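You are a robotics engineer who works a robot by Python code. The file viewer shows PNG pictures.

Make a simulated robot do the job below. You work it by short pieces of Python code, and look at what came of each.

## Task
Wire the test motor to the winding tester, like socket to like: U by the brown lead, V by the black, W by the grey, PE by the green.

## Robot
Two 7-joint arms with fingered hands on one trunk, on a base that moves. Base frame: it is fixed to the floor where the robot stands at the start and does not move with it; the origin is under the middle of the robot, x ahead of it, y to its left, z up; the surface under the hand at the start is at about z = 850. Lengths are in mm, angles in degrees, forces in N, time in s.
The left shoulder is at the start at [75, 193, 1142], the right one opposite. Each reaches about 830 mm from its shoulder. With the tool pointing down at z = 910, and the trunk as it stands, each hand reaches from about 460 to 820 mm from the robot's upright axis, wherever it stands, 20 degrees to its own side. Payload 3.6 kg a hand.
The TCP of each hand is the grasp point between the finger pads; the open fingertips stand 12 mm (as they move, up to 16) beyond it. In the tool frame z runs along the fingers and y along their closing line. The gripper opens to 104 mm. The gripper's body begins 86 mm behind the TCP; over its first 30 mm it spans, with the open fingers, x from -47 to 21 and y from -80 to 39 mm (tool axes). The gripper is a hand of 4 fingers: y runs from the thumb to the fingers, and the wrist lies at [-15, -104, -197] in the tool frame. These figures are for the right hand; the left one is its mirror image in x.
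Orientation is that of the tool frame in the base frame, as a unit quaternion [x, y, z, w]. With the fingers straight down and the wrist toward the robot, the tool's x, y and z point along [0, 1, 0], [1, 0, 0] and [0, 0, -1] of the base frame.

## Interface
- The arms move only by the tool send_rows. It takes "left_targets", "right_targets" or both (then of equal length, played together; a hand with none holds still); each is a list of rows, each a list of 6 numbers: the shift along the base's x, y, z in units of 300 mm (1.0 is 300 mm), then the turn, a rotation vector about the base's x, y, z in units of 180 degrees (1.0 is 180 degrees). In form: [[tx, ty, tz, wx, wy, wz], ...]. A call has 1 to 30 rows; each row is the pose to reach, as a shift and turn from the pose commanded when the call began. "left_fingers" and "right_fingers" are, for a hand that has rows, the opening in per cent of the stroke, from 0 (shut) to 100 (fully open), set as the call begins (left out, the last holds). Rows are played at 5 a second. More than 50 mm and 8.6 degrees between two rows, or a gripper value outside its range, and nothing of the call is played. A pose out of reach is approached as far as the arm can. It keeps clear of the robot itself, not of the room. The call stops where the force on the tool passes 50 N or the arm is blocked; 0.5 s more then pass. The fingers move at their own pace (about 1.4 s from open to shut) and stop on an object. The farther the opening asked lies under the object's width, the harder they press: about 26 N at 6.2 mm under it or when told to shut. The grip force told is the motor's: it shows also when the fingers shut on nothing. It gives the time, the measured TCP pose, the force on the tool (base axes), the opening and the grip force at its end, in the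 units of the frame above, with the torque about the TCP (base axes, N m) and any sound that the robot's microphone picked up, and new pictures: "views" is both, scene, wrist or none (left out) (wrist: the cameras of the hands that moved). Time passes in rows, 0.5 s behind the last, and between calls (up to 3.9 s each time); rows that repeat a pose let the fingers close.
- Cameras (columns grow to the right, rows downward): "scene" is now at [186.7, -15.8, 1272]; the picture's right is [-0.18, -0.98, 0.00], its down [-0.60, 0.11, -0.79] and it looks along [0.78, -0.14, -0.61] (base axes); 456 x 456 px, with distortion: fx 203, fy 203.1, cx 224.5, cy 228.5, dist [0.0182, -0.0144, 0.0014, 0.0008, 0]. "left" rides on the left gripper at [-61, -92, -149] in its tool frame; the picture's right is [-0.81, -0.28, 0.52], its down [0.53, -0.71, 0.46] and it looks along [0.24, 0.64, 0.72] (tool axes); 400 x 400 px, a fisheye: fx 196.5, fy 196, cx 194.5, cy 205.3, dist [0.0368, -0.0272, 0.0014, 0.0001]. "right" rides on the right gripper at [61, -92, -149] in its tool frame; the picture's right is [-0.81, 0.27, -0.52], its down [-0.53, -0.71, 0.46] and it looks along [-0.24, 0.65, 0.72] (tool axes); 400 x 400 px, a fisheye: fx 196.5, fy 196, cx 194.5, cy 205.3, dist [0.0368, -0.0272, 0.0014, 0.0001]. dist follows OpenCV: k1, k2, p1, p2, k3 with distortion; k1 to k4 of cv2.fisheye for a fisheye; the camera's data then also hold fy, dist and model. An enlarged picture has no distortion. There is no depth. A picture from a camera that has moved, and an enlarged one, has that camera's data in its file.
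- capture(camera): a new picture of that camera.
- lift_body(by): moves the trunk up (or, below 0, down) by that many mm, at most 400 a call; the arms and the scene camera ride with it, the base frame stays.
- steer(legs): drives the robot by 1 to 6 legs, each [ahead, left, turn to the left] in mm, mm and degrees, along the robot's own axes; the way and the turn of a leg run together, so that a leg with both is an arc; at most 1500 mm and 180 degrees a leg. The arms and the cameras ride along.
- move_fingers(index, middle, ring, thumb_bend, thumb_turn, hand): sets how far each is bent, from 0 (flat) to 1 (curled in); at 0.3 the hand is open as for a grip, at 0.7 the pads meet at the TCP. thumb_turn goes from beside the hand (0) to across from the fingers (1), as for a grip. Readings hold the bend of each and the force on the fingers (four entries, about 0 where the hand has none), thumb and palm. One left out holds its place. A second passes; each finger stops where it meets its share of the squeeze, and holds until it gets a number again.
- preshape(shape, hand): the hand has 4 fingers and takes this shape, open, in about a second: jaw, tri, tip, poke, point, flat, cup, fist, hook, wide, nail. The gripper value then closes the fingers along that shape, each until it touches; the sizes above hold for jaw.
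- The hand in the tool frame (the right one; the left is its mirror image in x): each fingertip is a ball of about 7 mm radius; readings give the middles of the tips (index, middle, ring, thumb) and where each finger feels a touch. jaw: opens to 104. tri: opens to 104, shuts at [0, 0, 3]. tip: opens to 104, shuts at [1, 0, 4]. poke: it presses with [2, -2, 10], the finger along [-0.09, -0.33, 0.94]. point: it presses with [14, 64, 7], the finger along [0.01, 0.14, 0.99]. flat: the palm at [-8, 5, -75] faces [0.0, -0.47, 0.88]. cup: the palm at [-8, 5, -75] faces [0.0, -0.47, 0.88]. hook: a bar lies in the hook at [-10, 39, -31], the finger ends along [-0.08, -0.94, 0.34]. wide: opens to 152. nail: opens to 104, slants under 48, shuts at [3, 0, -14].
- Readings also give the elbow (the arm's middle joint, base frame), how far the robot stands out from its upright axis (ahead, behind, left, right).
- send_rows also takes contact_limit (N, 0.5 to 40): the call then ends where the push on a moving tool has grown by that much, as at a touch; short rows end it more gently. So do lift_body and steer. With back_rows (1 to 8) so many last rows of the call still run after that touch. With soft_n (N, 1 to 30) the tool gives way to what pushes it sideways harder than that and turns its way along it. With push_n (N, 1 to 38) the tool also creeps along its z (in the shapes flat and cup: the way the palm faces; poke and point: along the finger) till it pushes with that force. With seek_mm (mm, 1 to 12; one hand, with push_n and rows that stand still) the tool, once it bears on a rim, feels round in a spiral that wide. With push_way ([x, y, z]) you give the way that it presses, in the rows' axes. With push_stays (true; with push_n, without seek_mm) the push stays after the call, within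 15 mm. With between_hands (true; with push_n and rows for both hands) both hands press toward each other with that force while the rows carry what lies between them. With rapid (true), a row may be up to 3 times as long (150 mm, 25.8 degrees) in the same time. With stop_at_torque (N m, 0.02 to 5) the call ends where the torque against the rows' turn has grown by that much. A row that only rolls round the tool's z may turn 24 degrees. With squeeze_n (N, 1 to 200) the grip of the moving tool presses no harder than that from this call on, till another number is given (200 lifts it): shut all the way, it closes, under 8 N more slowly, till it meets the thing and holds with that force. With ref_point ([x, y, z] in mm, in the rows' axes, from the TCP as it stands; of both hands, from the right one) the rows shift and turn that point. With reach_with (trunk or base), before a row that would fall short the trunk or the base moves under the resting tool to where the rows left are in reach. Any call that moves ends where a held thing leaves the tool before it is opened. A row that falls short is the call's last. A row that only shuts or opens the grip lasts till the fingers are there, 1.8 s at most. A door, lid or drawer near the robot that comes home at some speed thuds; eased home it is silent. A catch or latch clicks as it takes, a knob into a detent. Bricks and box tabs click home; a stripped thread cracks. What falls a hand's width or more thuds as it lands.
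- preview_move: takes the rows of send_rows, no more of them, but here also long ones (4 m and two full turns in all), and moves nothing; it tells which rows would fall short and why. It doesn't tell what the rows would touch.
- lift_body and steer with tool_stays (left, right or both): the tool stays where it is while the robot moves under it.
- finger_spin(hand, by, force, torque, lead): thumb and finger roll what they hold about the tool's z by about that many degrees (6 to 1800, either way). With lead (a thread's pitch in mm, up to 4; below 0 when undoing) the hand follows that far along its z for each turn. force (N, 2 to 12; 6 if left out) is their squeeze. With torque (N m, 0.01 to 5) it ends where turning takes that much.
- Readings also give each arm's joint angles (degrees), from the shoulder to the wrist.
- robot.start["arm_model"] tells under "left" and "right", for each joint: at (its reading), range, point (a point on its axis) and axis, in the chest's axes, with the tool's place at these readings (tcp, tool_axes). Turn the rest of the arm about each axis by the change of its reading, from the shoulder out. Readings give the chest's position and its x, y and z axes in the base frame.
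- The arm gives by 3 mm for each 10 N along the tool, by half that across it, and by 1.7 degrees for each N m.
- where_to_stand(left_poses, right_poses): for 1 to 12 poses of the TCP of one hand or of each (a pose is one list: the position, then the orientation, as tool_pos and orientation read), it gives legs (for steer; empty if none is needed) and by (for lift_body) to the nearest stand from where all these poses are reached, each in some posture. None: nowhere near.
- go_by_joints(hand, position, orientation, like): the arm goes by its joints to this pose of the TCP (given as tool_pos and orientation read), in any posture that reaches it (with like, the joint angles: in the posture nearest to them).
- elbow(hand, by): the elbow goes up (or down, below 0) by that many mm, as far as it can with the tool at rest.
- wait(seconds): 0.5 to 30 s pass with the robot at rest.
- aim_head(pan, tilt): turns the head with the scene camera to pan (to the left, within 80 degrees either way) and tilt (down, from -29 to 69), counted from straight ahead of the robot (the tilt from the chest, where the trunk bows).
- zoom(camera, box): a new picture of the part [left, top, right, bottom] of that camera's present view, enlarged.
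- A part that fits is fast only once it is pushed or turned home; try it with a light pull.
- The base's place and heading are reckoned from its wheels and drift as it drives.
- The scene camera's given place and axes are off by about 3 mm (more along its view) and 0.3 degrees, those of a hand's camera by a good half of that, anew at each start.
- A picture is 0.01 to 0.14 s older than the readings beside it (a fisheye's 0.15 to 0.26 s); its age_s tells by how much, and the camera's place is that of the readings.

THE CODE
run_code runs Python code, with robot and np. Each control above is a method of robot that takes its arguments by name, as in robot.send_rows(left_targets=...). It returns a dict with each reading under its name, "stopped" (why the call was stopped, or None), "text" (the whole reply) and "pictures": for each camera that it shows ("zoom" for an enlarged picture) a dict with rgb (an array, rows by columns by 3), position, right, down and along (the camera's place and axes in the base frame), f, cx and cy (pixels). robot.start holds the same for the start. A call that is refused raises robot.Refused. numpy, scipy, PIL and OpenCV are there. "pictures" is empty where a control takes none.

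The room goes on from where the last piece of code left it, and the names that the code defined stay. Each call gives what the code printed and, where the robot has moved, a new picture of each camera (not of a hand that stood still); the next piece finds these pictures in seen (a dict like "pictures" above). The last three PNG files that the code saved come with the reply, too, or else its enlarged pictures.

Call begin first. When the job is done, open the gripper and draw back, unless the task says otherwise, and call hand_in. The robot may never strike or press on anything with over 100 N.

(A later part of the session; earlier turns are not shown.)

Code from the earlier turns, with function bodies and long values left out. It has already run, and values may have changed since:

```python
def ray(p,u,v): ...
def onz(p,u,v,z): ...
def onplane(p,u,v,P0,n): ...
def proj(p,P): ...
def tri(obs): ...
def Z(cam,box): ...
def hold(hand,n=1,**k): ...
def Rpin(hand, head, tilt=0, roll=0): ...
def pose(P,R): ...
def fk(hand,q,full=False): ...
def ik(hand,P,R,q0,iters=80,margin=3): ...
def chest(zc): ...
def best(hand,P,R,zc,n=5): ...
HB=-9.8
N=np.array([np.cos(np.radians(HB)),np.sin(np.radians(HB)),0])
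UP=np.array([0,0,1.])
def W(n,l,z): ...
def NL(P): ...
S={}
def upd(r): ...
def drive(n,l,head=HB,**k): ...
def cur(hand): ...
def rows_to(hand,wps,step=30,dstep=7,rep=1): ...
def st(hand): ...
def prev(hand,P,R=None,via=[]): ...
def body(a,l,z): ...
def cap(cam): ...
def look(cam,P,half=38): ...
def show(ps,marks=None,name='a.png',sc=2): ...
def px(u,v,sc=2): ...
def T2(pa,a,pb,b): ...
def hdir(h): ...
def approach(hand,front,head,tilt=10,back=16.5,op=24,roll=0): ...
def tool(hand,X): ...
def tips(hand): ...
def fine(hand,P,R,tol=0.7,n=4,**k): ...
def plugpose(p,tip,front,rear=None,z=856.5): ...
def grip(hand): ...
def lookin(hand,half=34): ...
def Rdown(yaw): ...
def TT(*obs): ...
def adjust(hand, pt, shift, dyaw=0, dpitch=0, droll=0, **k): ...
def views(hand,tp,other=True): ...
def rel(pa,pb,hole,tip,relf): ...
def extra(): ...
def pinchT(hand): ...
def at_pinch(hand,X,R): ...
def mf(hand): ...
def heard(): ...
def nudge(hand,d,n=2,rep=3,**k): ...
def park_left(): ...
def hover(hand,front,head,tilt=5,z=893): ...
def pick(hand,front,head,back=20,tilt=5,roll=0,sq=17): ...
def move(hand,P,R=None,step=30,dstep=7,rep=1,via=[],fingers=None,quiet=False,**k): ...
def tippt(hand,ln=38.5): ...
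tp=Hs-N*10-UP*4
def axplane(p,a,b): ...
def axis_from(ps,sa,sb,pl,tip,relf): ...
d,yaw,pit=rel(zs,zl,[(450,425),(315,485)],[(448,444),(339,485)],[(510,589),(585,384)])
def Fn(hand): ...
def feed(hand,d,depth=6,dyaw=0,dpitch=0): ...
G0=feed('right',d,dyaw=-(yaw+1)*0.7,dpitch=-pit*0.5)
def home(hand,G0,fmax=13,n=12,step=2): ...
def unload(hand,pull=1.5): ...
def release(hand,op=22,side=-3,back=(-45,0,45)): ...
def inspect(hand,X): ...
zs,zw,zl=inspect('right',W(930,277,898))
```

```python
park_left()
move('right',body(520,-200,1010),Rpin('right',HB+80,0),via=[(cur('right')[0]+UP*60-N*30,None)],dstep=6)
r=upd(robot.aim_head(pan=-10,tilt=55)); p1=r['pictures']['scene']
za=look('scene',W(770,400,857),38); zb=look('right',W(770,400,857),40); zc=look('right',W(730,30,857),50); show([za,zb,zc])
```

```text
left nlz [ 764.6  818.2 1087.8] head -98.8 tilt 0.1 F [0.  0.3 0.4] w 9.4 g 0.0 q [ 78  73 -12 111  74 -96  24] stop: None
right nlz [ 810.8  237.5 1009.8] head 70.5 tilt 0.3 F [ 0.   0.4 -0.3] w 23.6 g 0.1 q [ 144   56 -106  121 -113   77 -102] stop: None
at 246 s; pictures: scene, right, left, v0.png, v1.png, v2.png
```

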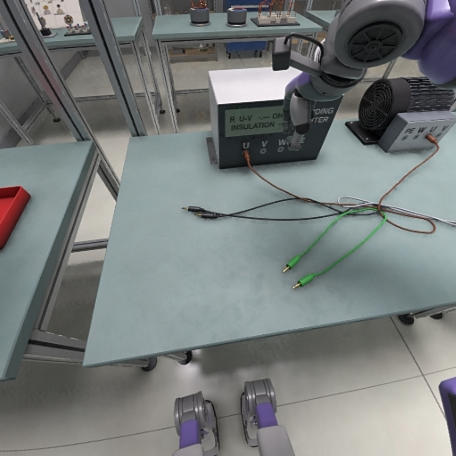

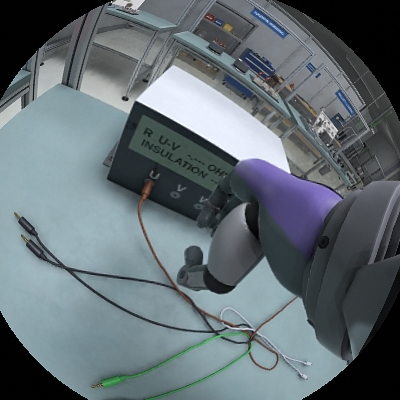

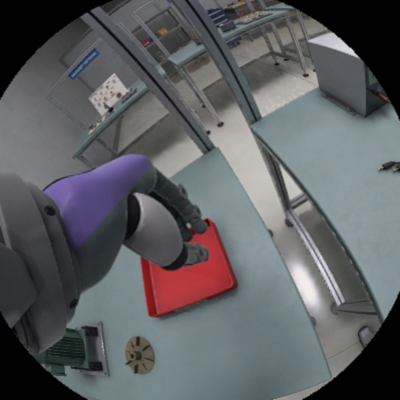

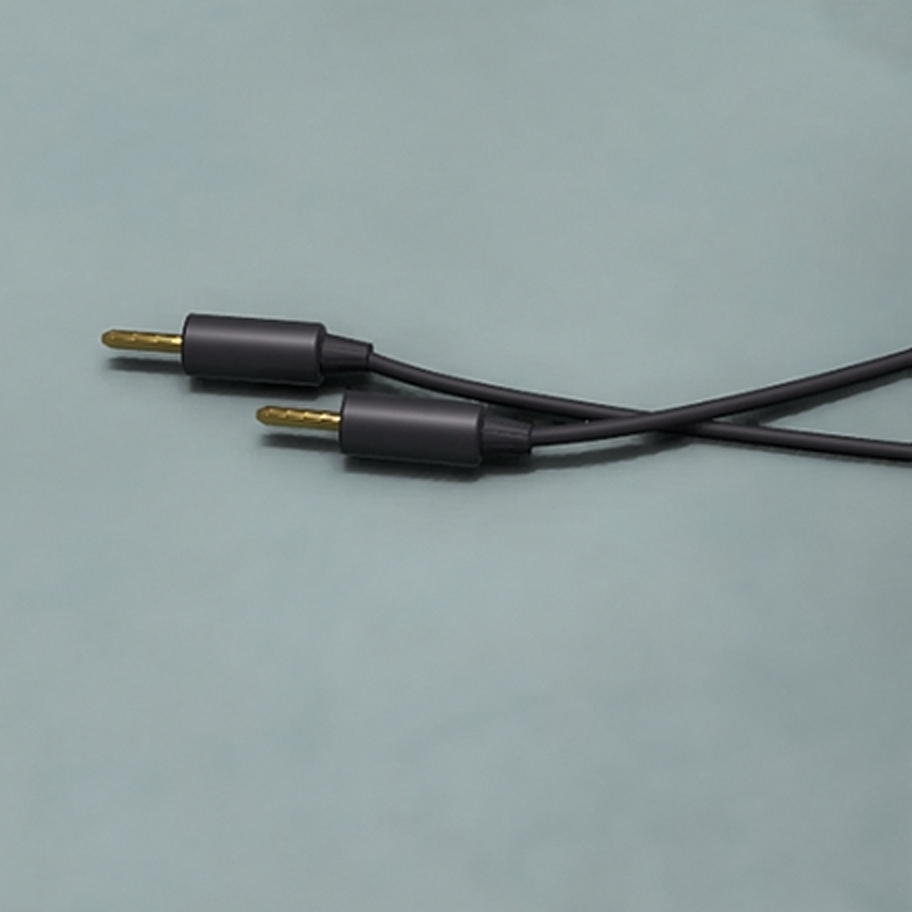

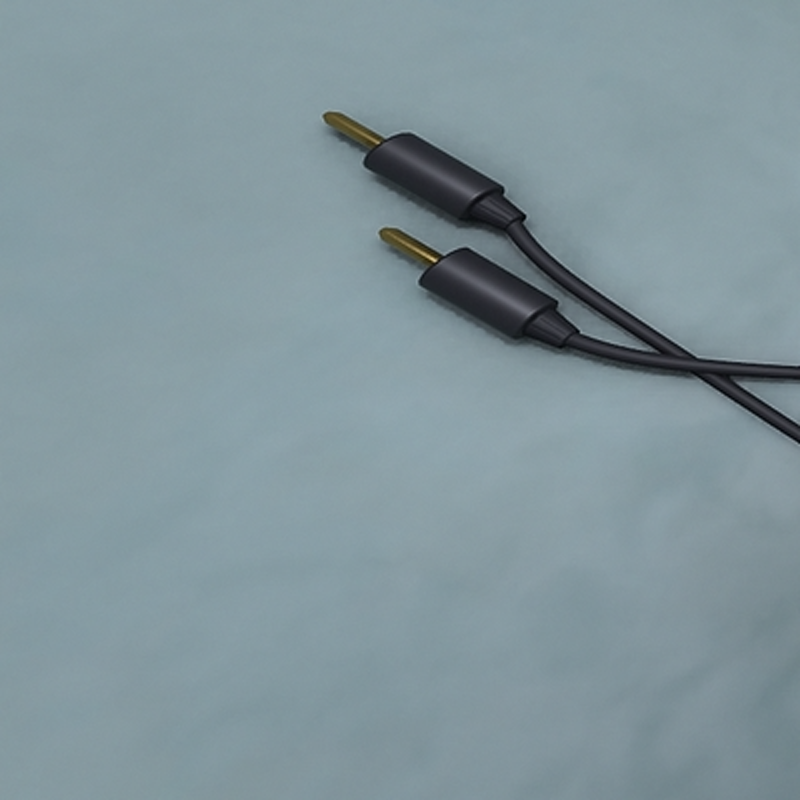

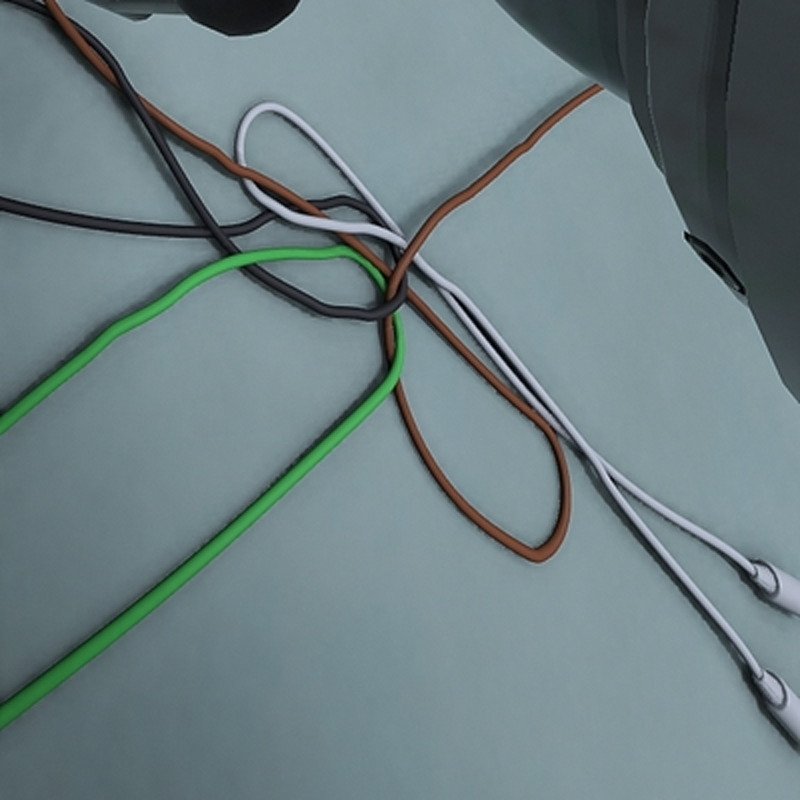

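```python
fF,hF=plugpose(za,(101,338),(184,344),(322,355)); fN,hN=plugpose(za,(256,414),(342,422),(480,435))
zb=hover('right',fF,hF,tilt=0); show([zb])
```

```text
front [810.  454.  856.5] head 64.9 pin 17.8 barrel 29.6
front [783.4 423.2 856.5] head 63.8 pin 18.1 barrel 28.8
right nlz [803.4 430.4 895. ] head 64.9 tilt -0.2 F [-0.5  0.  -0.1] w 23.6 g 0.0 q [ 128   18 -110  109 -123   84  -67] stop: None
at 249 s; pictures: scene, right, v0.png
```

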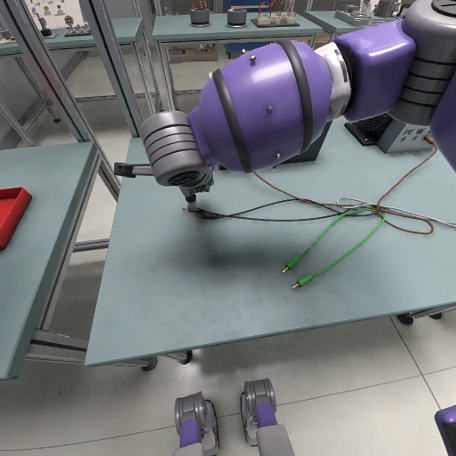

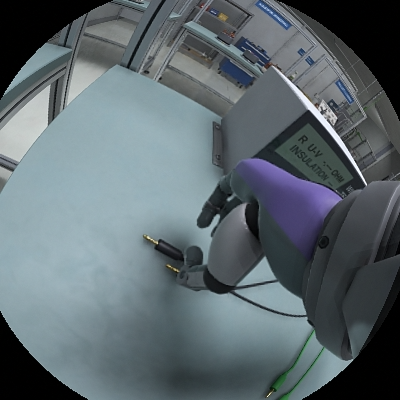

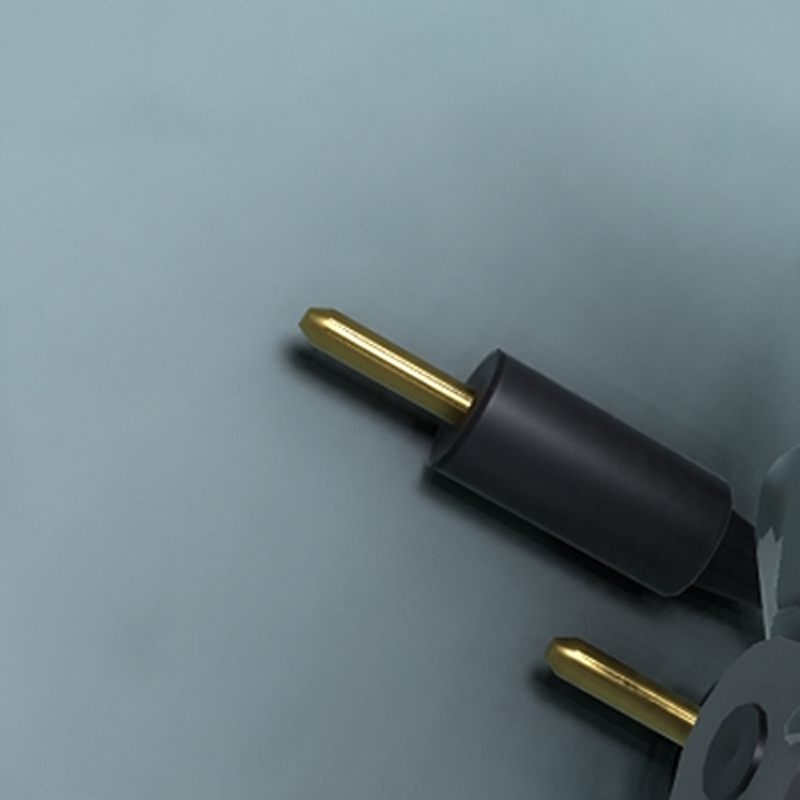

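```python
front,head=plugpose(zb,(299,322),(465,408),(702,538)); print(tool('right',front),tool('right',onz(zb,*px(545,655),856.5)))
pick('right',front,head,back=7.5,tilt=0,sq=8)
if S['right_width']>3:
    P,R=cur('right'); move('right',P+W(48,-12,-11),Rpin('right',head-8,0),via=[(P+W(20,-4,-8),None)],step=6,contact_limit=4)
    P,R=cur('right'); move('right',P-UP*8,None,step=1.5,contact_limit=2)
    upd(hold('right',5,right_fingers=22))
    P,R=cur('right'); move('right',P+UP*45,None,step=10)
zb=hover('right',fN,hN); show([zb])
```

```text
front [808.2 450.1 856.5] head 66.4 pin 18.0 barrel 27.5
[20.4 -0.4 38.4] [  3.5 -18.   38.5]
right nlz [806.3 440.7 847.5] head 66.5 tilt 0.1 F [ 0.3 -0.1 -0.2] w 23.6 g 0.0 q [ 123   16 -113  106 -129   80  -66] stop: None
down [array([826.1, 436.2, 856. ]), array([789.3, 446.5, 857.9])] [4.2, 0.0, 0.0, 0.0, 0.0, 0.1]
w 9.1 g 4.8 [4.3, 10.4, -14.1] [3.3, -14.0, -14.8] [6.4, 0.0, 0.0, 0.0, 5.1, 0.0] None
w 8.6 g 5.2 [3.3, 10.2, -14.1] [3.3, -14.0, -14.8] [3.9, 0.0, 0.0, 0.0, 3.9, 0.1] None
w 6.7 g 8.0 [3.0, 9.7, -14.4] [2.9, -12.9, -14.9] [8.0, 0.0, 0.0, 0.0, 7.7, 0.1] None
right nlz [855.1 427.8 846.6] head 58.7 tilt 0.2 F [ 0.4 -0.   0.4] w 6.7 g 7.9 q [ 122   14 -112   94 -126   80  -68] stop: None
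right nlz [854.7 428.3 842.4] head 58.8 tilt 0.3 F [-0.  -0.5 -0.2] w 7.9 g 8.5 q [ 122   14 -112   93 -126   79  -68] stop: stopped in row 4 (right hand): the force on the tool changed by as much as was asked; the commanded pose now lies on the row's line, as far along as the tool got
right nlz [853.9 428.8 889.3] head 58.3 tilt 0.3 F [ 0.5  0.2 -1. ] w 25.2 g 0.0 q [ 126   15 -109   96 -122   83  -70] stop: None
right nlz [776.9 396.5 892.3] head 63.9 tilt 4.8 F [0.1 1.4 0.3] w 25.2 g 0.0 q [ 127   28 -109  121 -129   84  -62] stop: None
at 269 s; pictures: scene, right, v1.png, v0.png
```

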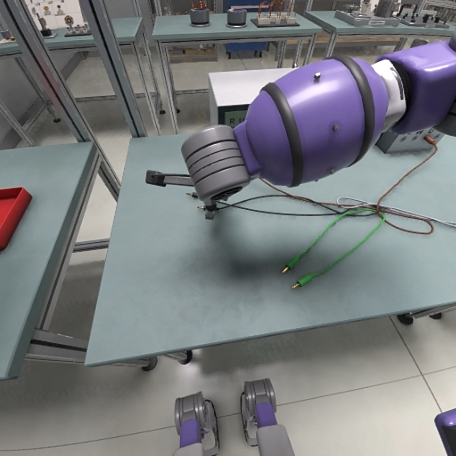

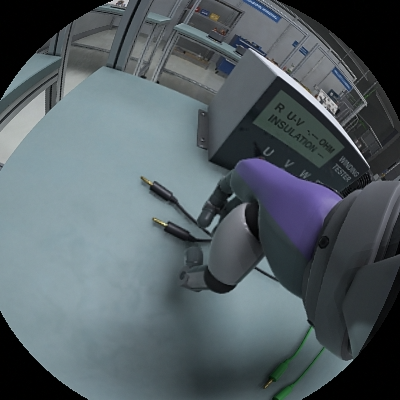

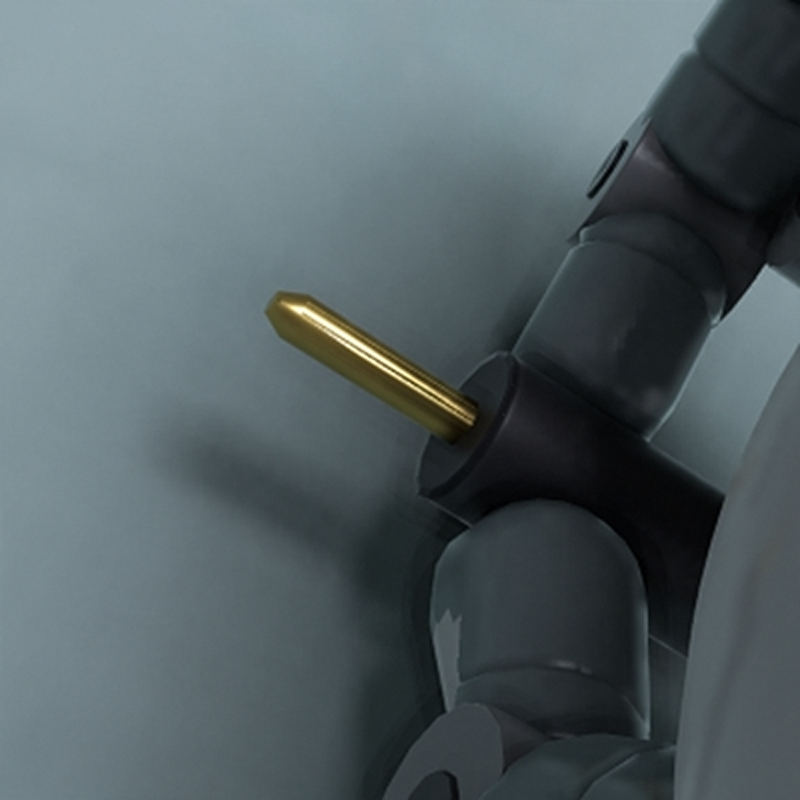

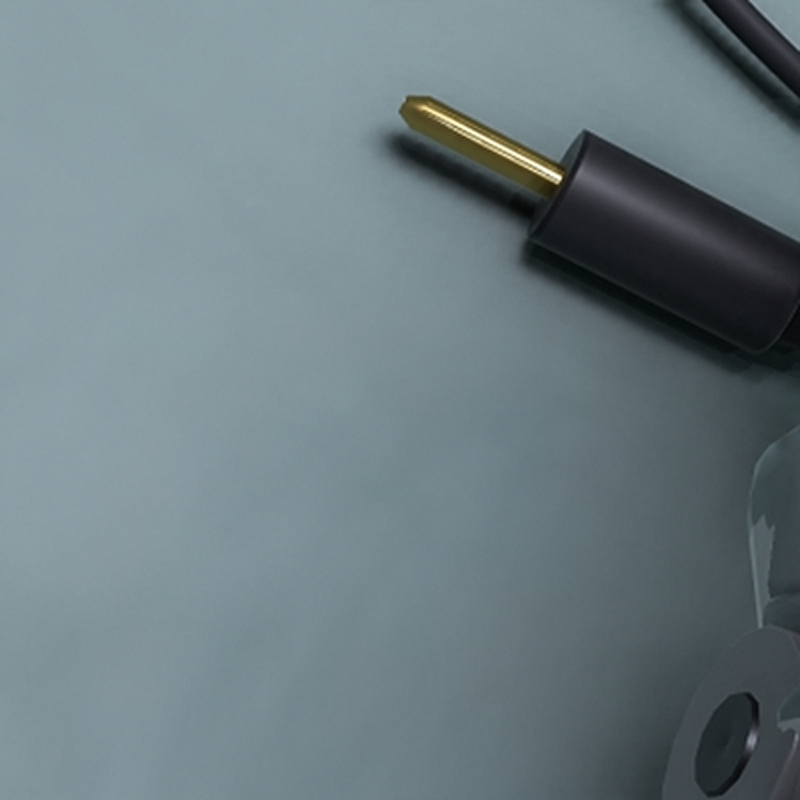

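```python
front,head=plugpose(zb,(399,108),(558,186),(785,298))
zb=look('right',front-hdir(head)*10+N*8,42); show([zb])
```

```text
front [807.2 412.  856.5] head 66.4 pin 18.3 barrel 27.4
at 269 s; pictures: v0.png
```

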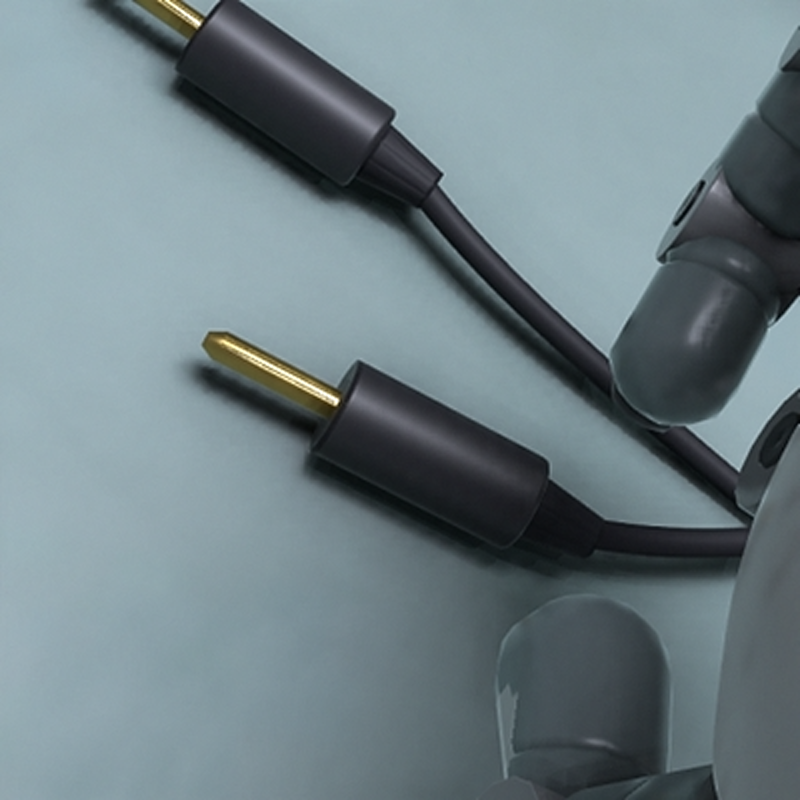

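```python
side=np.cross(hdir(head),UP)
for uv in [(470,250),(520,305),(570,352),(610,390)]:
    X=onz(zb,*px(*uv),852)-front; print(round(-X@hdir(head),1),round(X@side,1))
upd(hold('right',4,right_fingers=17)); print(S['right_fingertips'],S['right_width'])
pick('right',front,head,back=19.5,tilt=5)
```

```text
9.8 35.2
19.2 30.7
28.2 27.4
35.4 24.8
[[3.1, 17.1, -14.4], [-7.4, -3.4, -47.4], [-24.5, -7.2, -54.3], [3.4, -17.9, -15.4]] 18.5
right nlz [803.5 392.1 846.1] head 66.7 tilt 5.0 F [ 0.7  1.1 -0.1] w 18.7 g 0.1 q [ 123   28 -114  114 -136   76  -65] stop: None
down [array([818.7, 390. , 857.8]), array([786.8, 398.8, 858.8])] [0.0, 0.0, 0.0, 0.0, 0.0, 0.0]
w 9.3 g 5.1 [2.5, 11.5, -13.7] [3.3, -13.1, -16.1] [3.7, 0.0, 0.0, 0.0, 3.7, 0.0] None
w 8.3 g 5.0 [3.0, 9.1, -14.4] [3.3, -13.1, -16.1] [3.9, 0.0, 0.0, 0.0, 3.9, 0.0] None
w 6.9 g 16.7 [4.0, 9.9, -14.2] [2.3, -12.4, -16.1] [14.7, 0.0, 0.1, 0.0, 14.7, 0.0] None
at 283 s; pictures: scene, right, v0.png, v1.png
```

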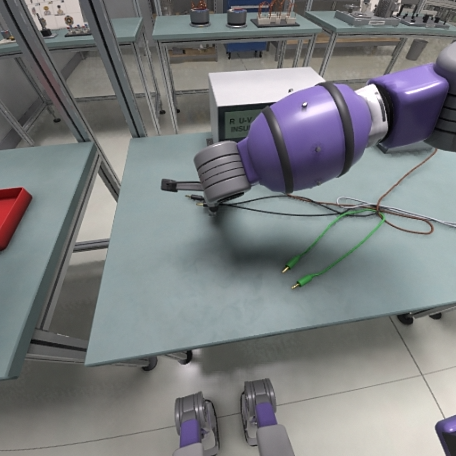

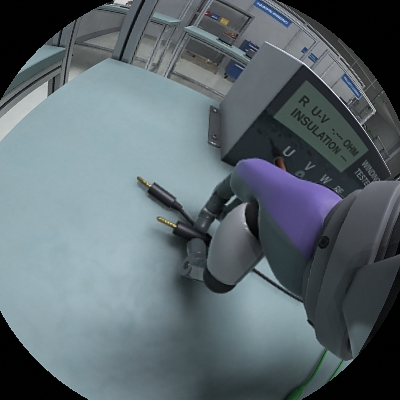

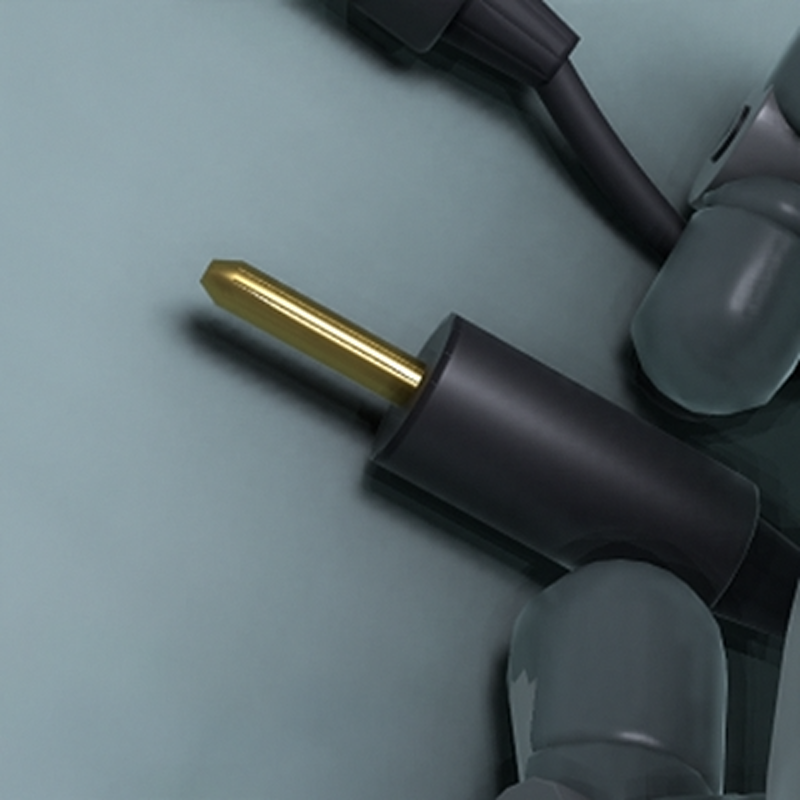

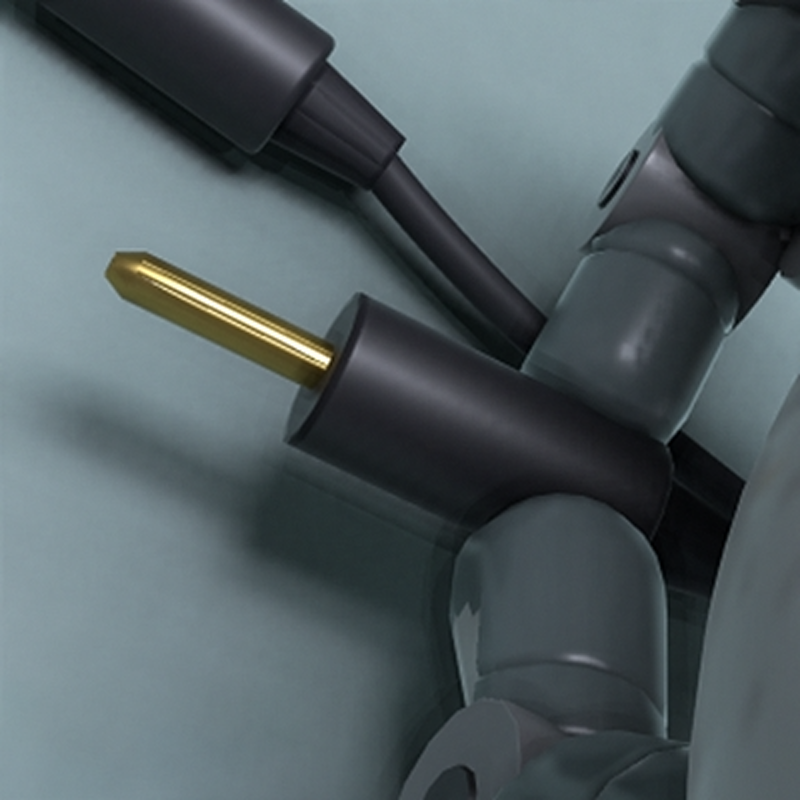

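```python
def Rins(hand,roll,tilt=5,yaw=0): return Rpin(hand,HB+yaw,tilt,roll)
def at_tip(hand,X,R,ln=38.5):
    s=1 if hand=='right' else -1
    return np.array(X)-R@(pinchT(hand)+ln*np.array([s*np.cos(np.radians(5)),0,np.sin(np.radians(5))]))
# offset between the model tip and the head/side-camera tip, from the last insertion
Hv=W(950,226,898)
R=Rins('right',18,yaw=-1); G=at_tip('right',Hv+W(-22,5,2),R)
P,_=cur('right')
move('right',G+W(-40,0,50),R,via=[(P+W(0,-15,60),None)],step=15,dstep=5); grip('right')
move('right',G,R,step=6,contact_limit=4)
move('left',W(845,226+265,950),Rdown(HB-60),via=[(W(800,226+400,1040),Rdown(HB-40))],dstep=6)
upd(robot.aim_head(pan=-15,tilt=45))
tp=Hv-N*10
zs,zw,zl=views('right',tp)
```

```text
right nlz [850.1 234.2 936.2] head -12.5 tilt 4.7 F [ 0.9  0.7 -0.6] w 6.9 g 16.8 q [ 127   40 -100   94  -99   98  -34] stop: None
w 6.9 g 16.8 [4.0, 9.9, -14.2] [2.3, -12.4, -16.1] [14.8, 0.0, 0.0, 0.0, 14.6, 0.1] None
right nlz [885.5 236.  886. ] head -12.3 tilt 4.6 F [-0.7 -0.5 -1.2] w 6.9 g 17.0 q [ 123   34 -103   82 -101   91  -38] stop: None
left nlz [843.8 493.2 950.5] head -159.6 tilt -0.1 F [-0.7  0.1 -0.2] w 9.4 g 0.0 q [ 87  28 -41  97  68 -85 -12] stop: None
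at 294 s; pictures: scene, right, left, v0.png, v1.png, v2.png
```

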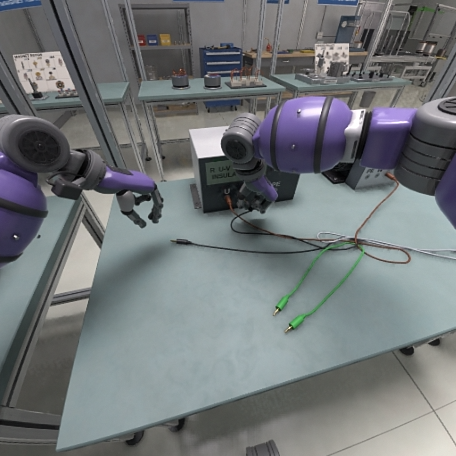

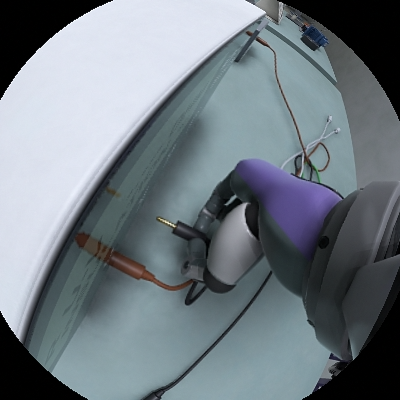

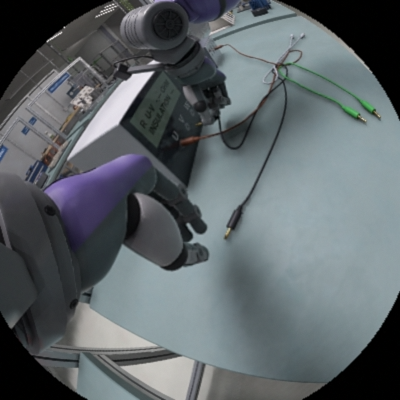

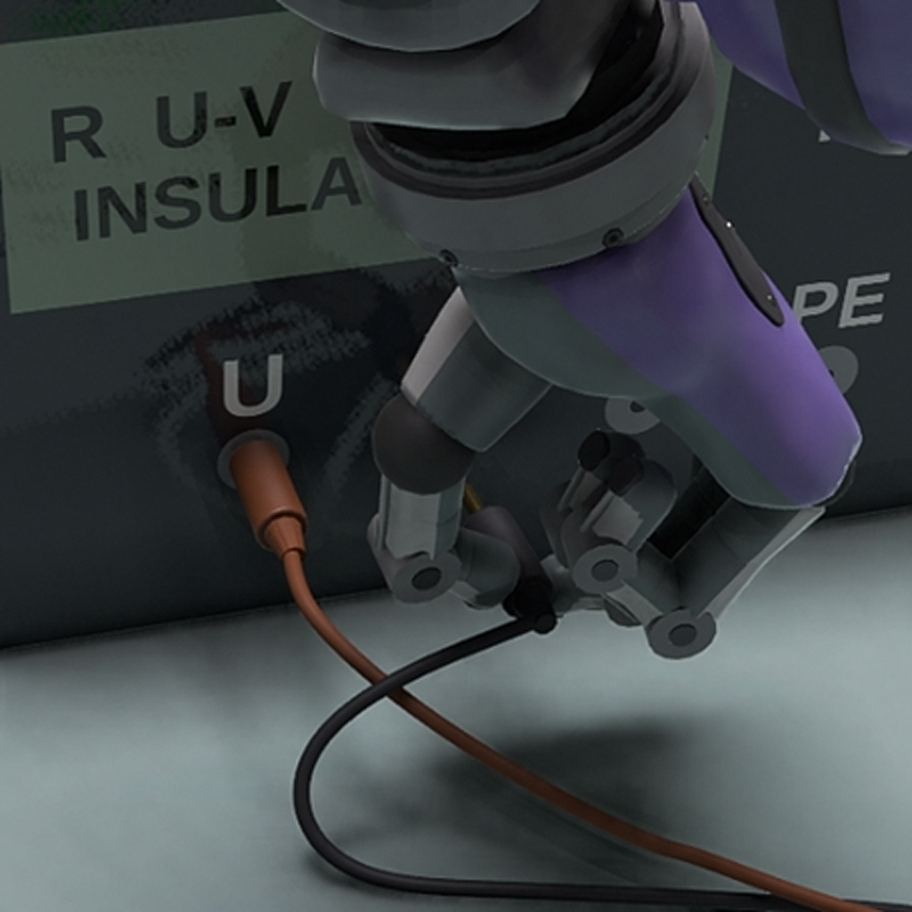

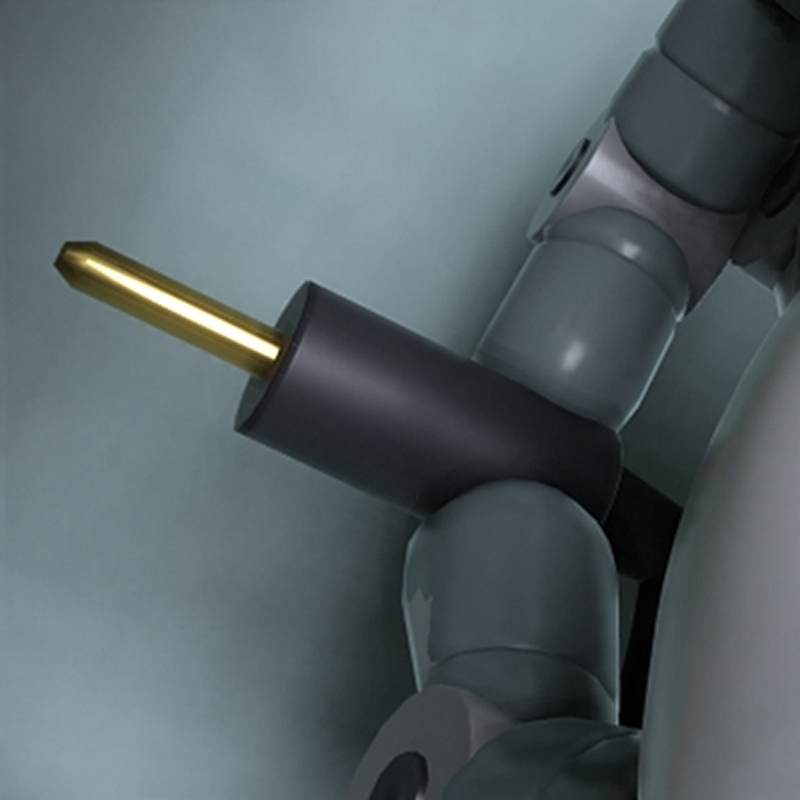

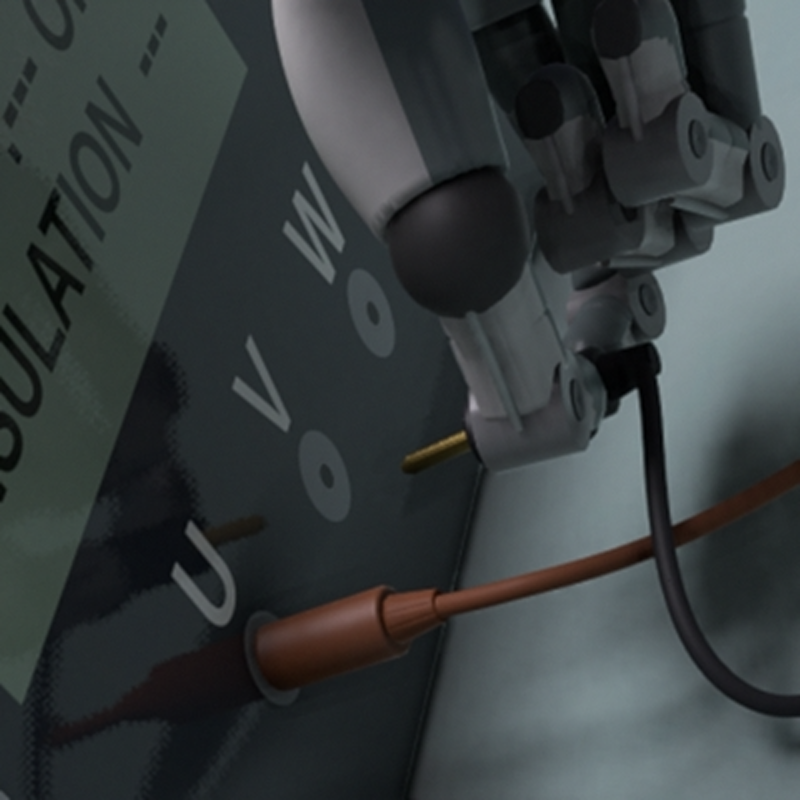

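```python
Wh,e=TT((zs,(635,405)),(zl,(373,313))); print(NL(Wh),e)
V=Wh+hdir(HB-1+90)*50; print(NL(V),NL(onplane(zl,*px(326,476),Wh,hdir(HB-1))))
T,e=TT((zs,(466,485)),(zl,(403,467))); E,e2=TT((zs,(543,620)),(zl,(655,358))); d=NL(T-E); print(NL(T),d,e,e2)
yaw=np.degrees(np.arctan2(d[1],d[0])); pit=np.degrees(np.arctan2(d[2],d[0])); d=NL(V-T); print(d,yaw,pit)
G,R=adjust('right',tippt('right'),(d[0]-6,d[1],d[2]),dyaw=-(yaw+1)*0.7,dpitch=-pit*0.6,droll=-2)
fine('right',G,R,step=4,dstep=2,contact_limit=3,n=3); grip('right')
zs,zw,zl=views('right',tp)
```

```text
[948.9 175.5 897.7] [1.5, 1.5]
[949.8 225.5 897.7] [949.8 225.4 896. ]
[933.4 226.5 893.3] [57.7 -0.7 -2.5] [1.2, 1.2] [1.4, 1.4]
[16.4 -1.   4.5] -0.6559868522441442 -2.4782331109187608
right nlz [898.  232.5 889.8] head -12.5 tilt 6.2 F [0.7 0.5 0.3] w 6.9 g 17.2 q [ 123   32 -104   79 -103   92  -38] stop: None
w 6.9 g 17.2 [4.0, 9.9, -14.2] [2.3, -12.4, -16.1] [15.2, 0.0, 0.0, 0.0, 15.1, 0.0] None
at 297 s; pictures: scene, right, v0.png, v1.png, v2.png
```

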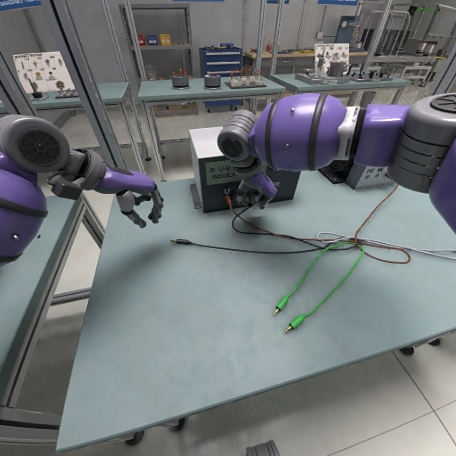

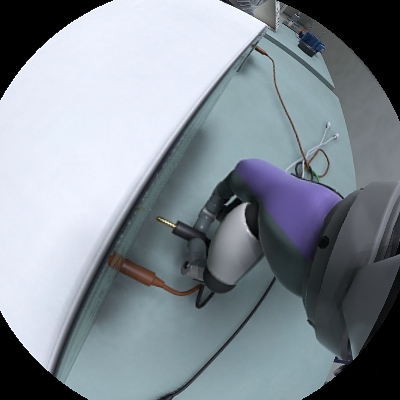

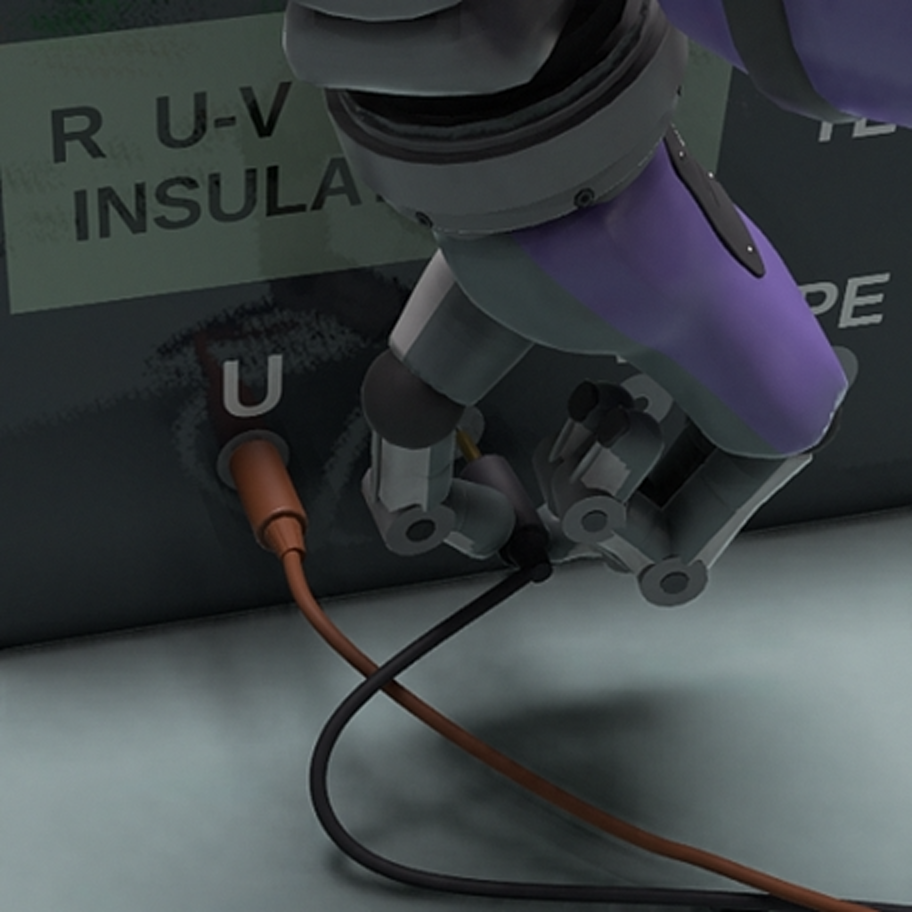

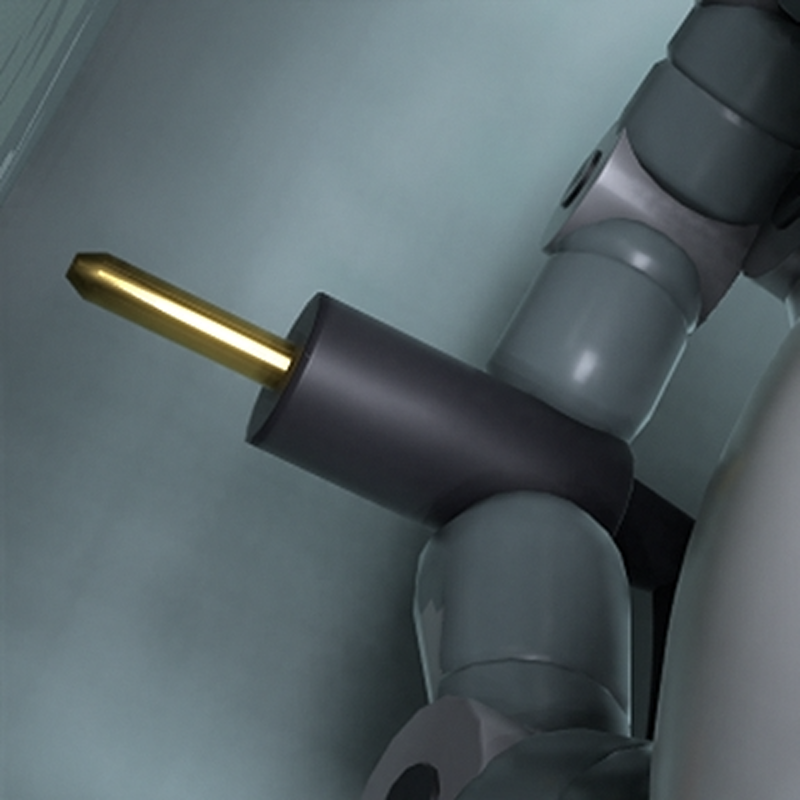

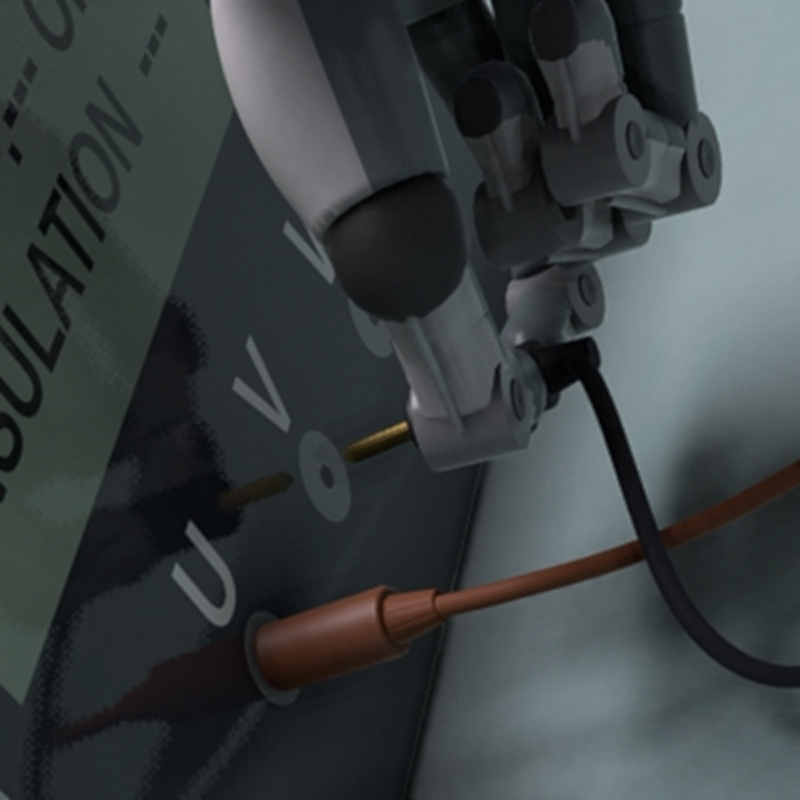

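```python
d,yaw,pit=rel(zs,zl,[(448,430),(326,476)],[(459,430),(344,455)],[(541,571),(594,353)])
G0=feed('right',d,dyaw=-(yaw+1)*0.5,dpitch=-pit*0.3)
zs,zw,zl=views('right',tp)
```

```text
hole [950.1 226.1 898. ] hole-tip [ 5.6  0.8 -3. ] yaw 1.4 pitch 1.0 len 57.1 [1.6, 1.6] [2.3, 2.3] [2.0, 2.0]
right nlz [899.6 233.1 887.1] head -13.4 tilt 6.3 F [-0.9 -0.3  0.2] w 6.9 g 16.9 q [ 123   32 -104   78 -103   92  -38] stop: None
right nlz [908.6 235.4 888.1] head -13.3 tilt 6.0 F [-2.5 -0.7  0. ] w 6.9 g 17.0 q [ 123   30 -104   74 -103   92  -40] stop: None
w 6.9 g 17.0 [4.0, 9.9, -14.2] [2.3, -12.4, -16.1] [15.5, 0.0, 0.1, 0.1, 14.6, 0.0] None
tip depth about 4.9471220701159195
at 301 s; pictures: scene, right, v0.png, v1.png, v2.png
```

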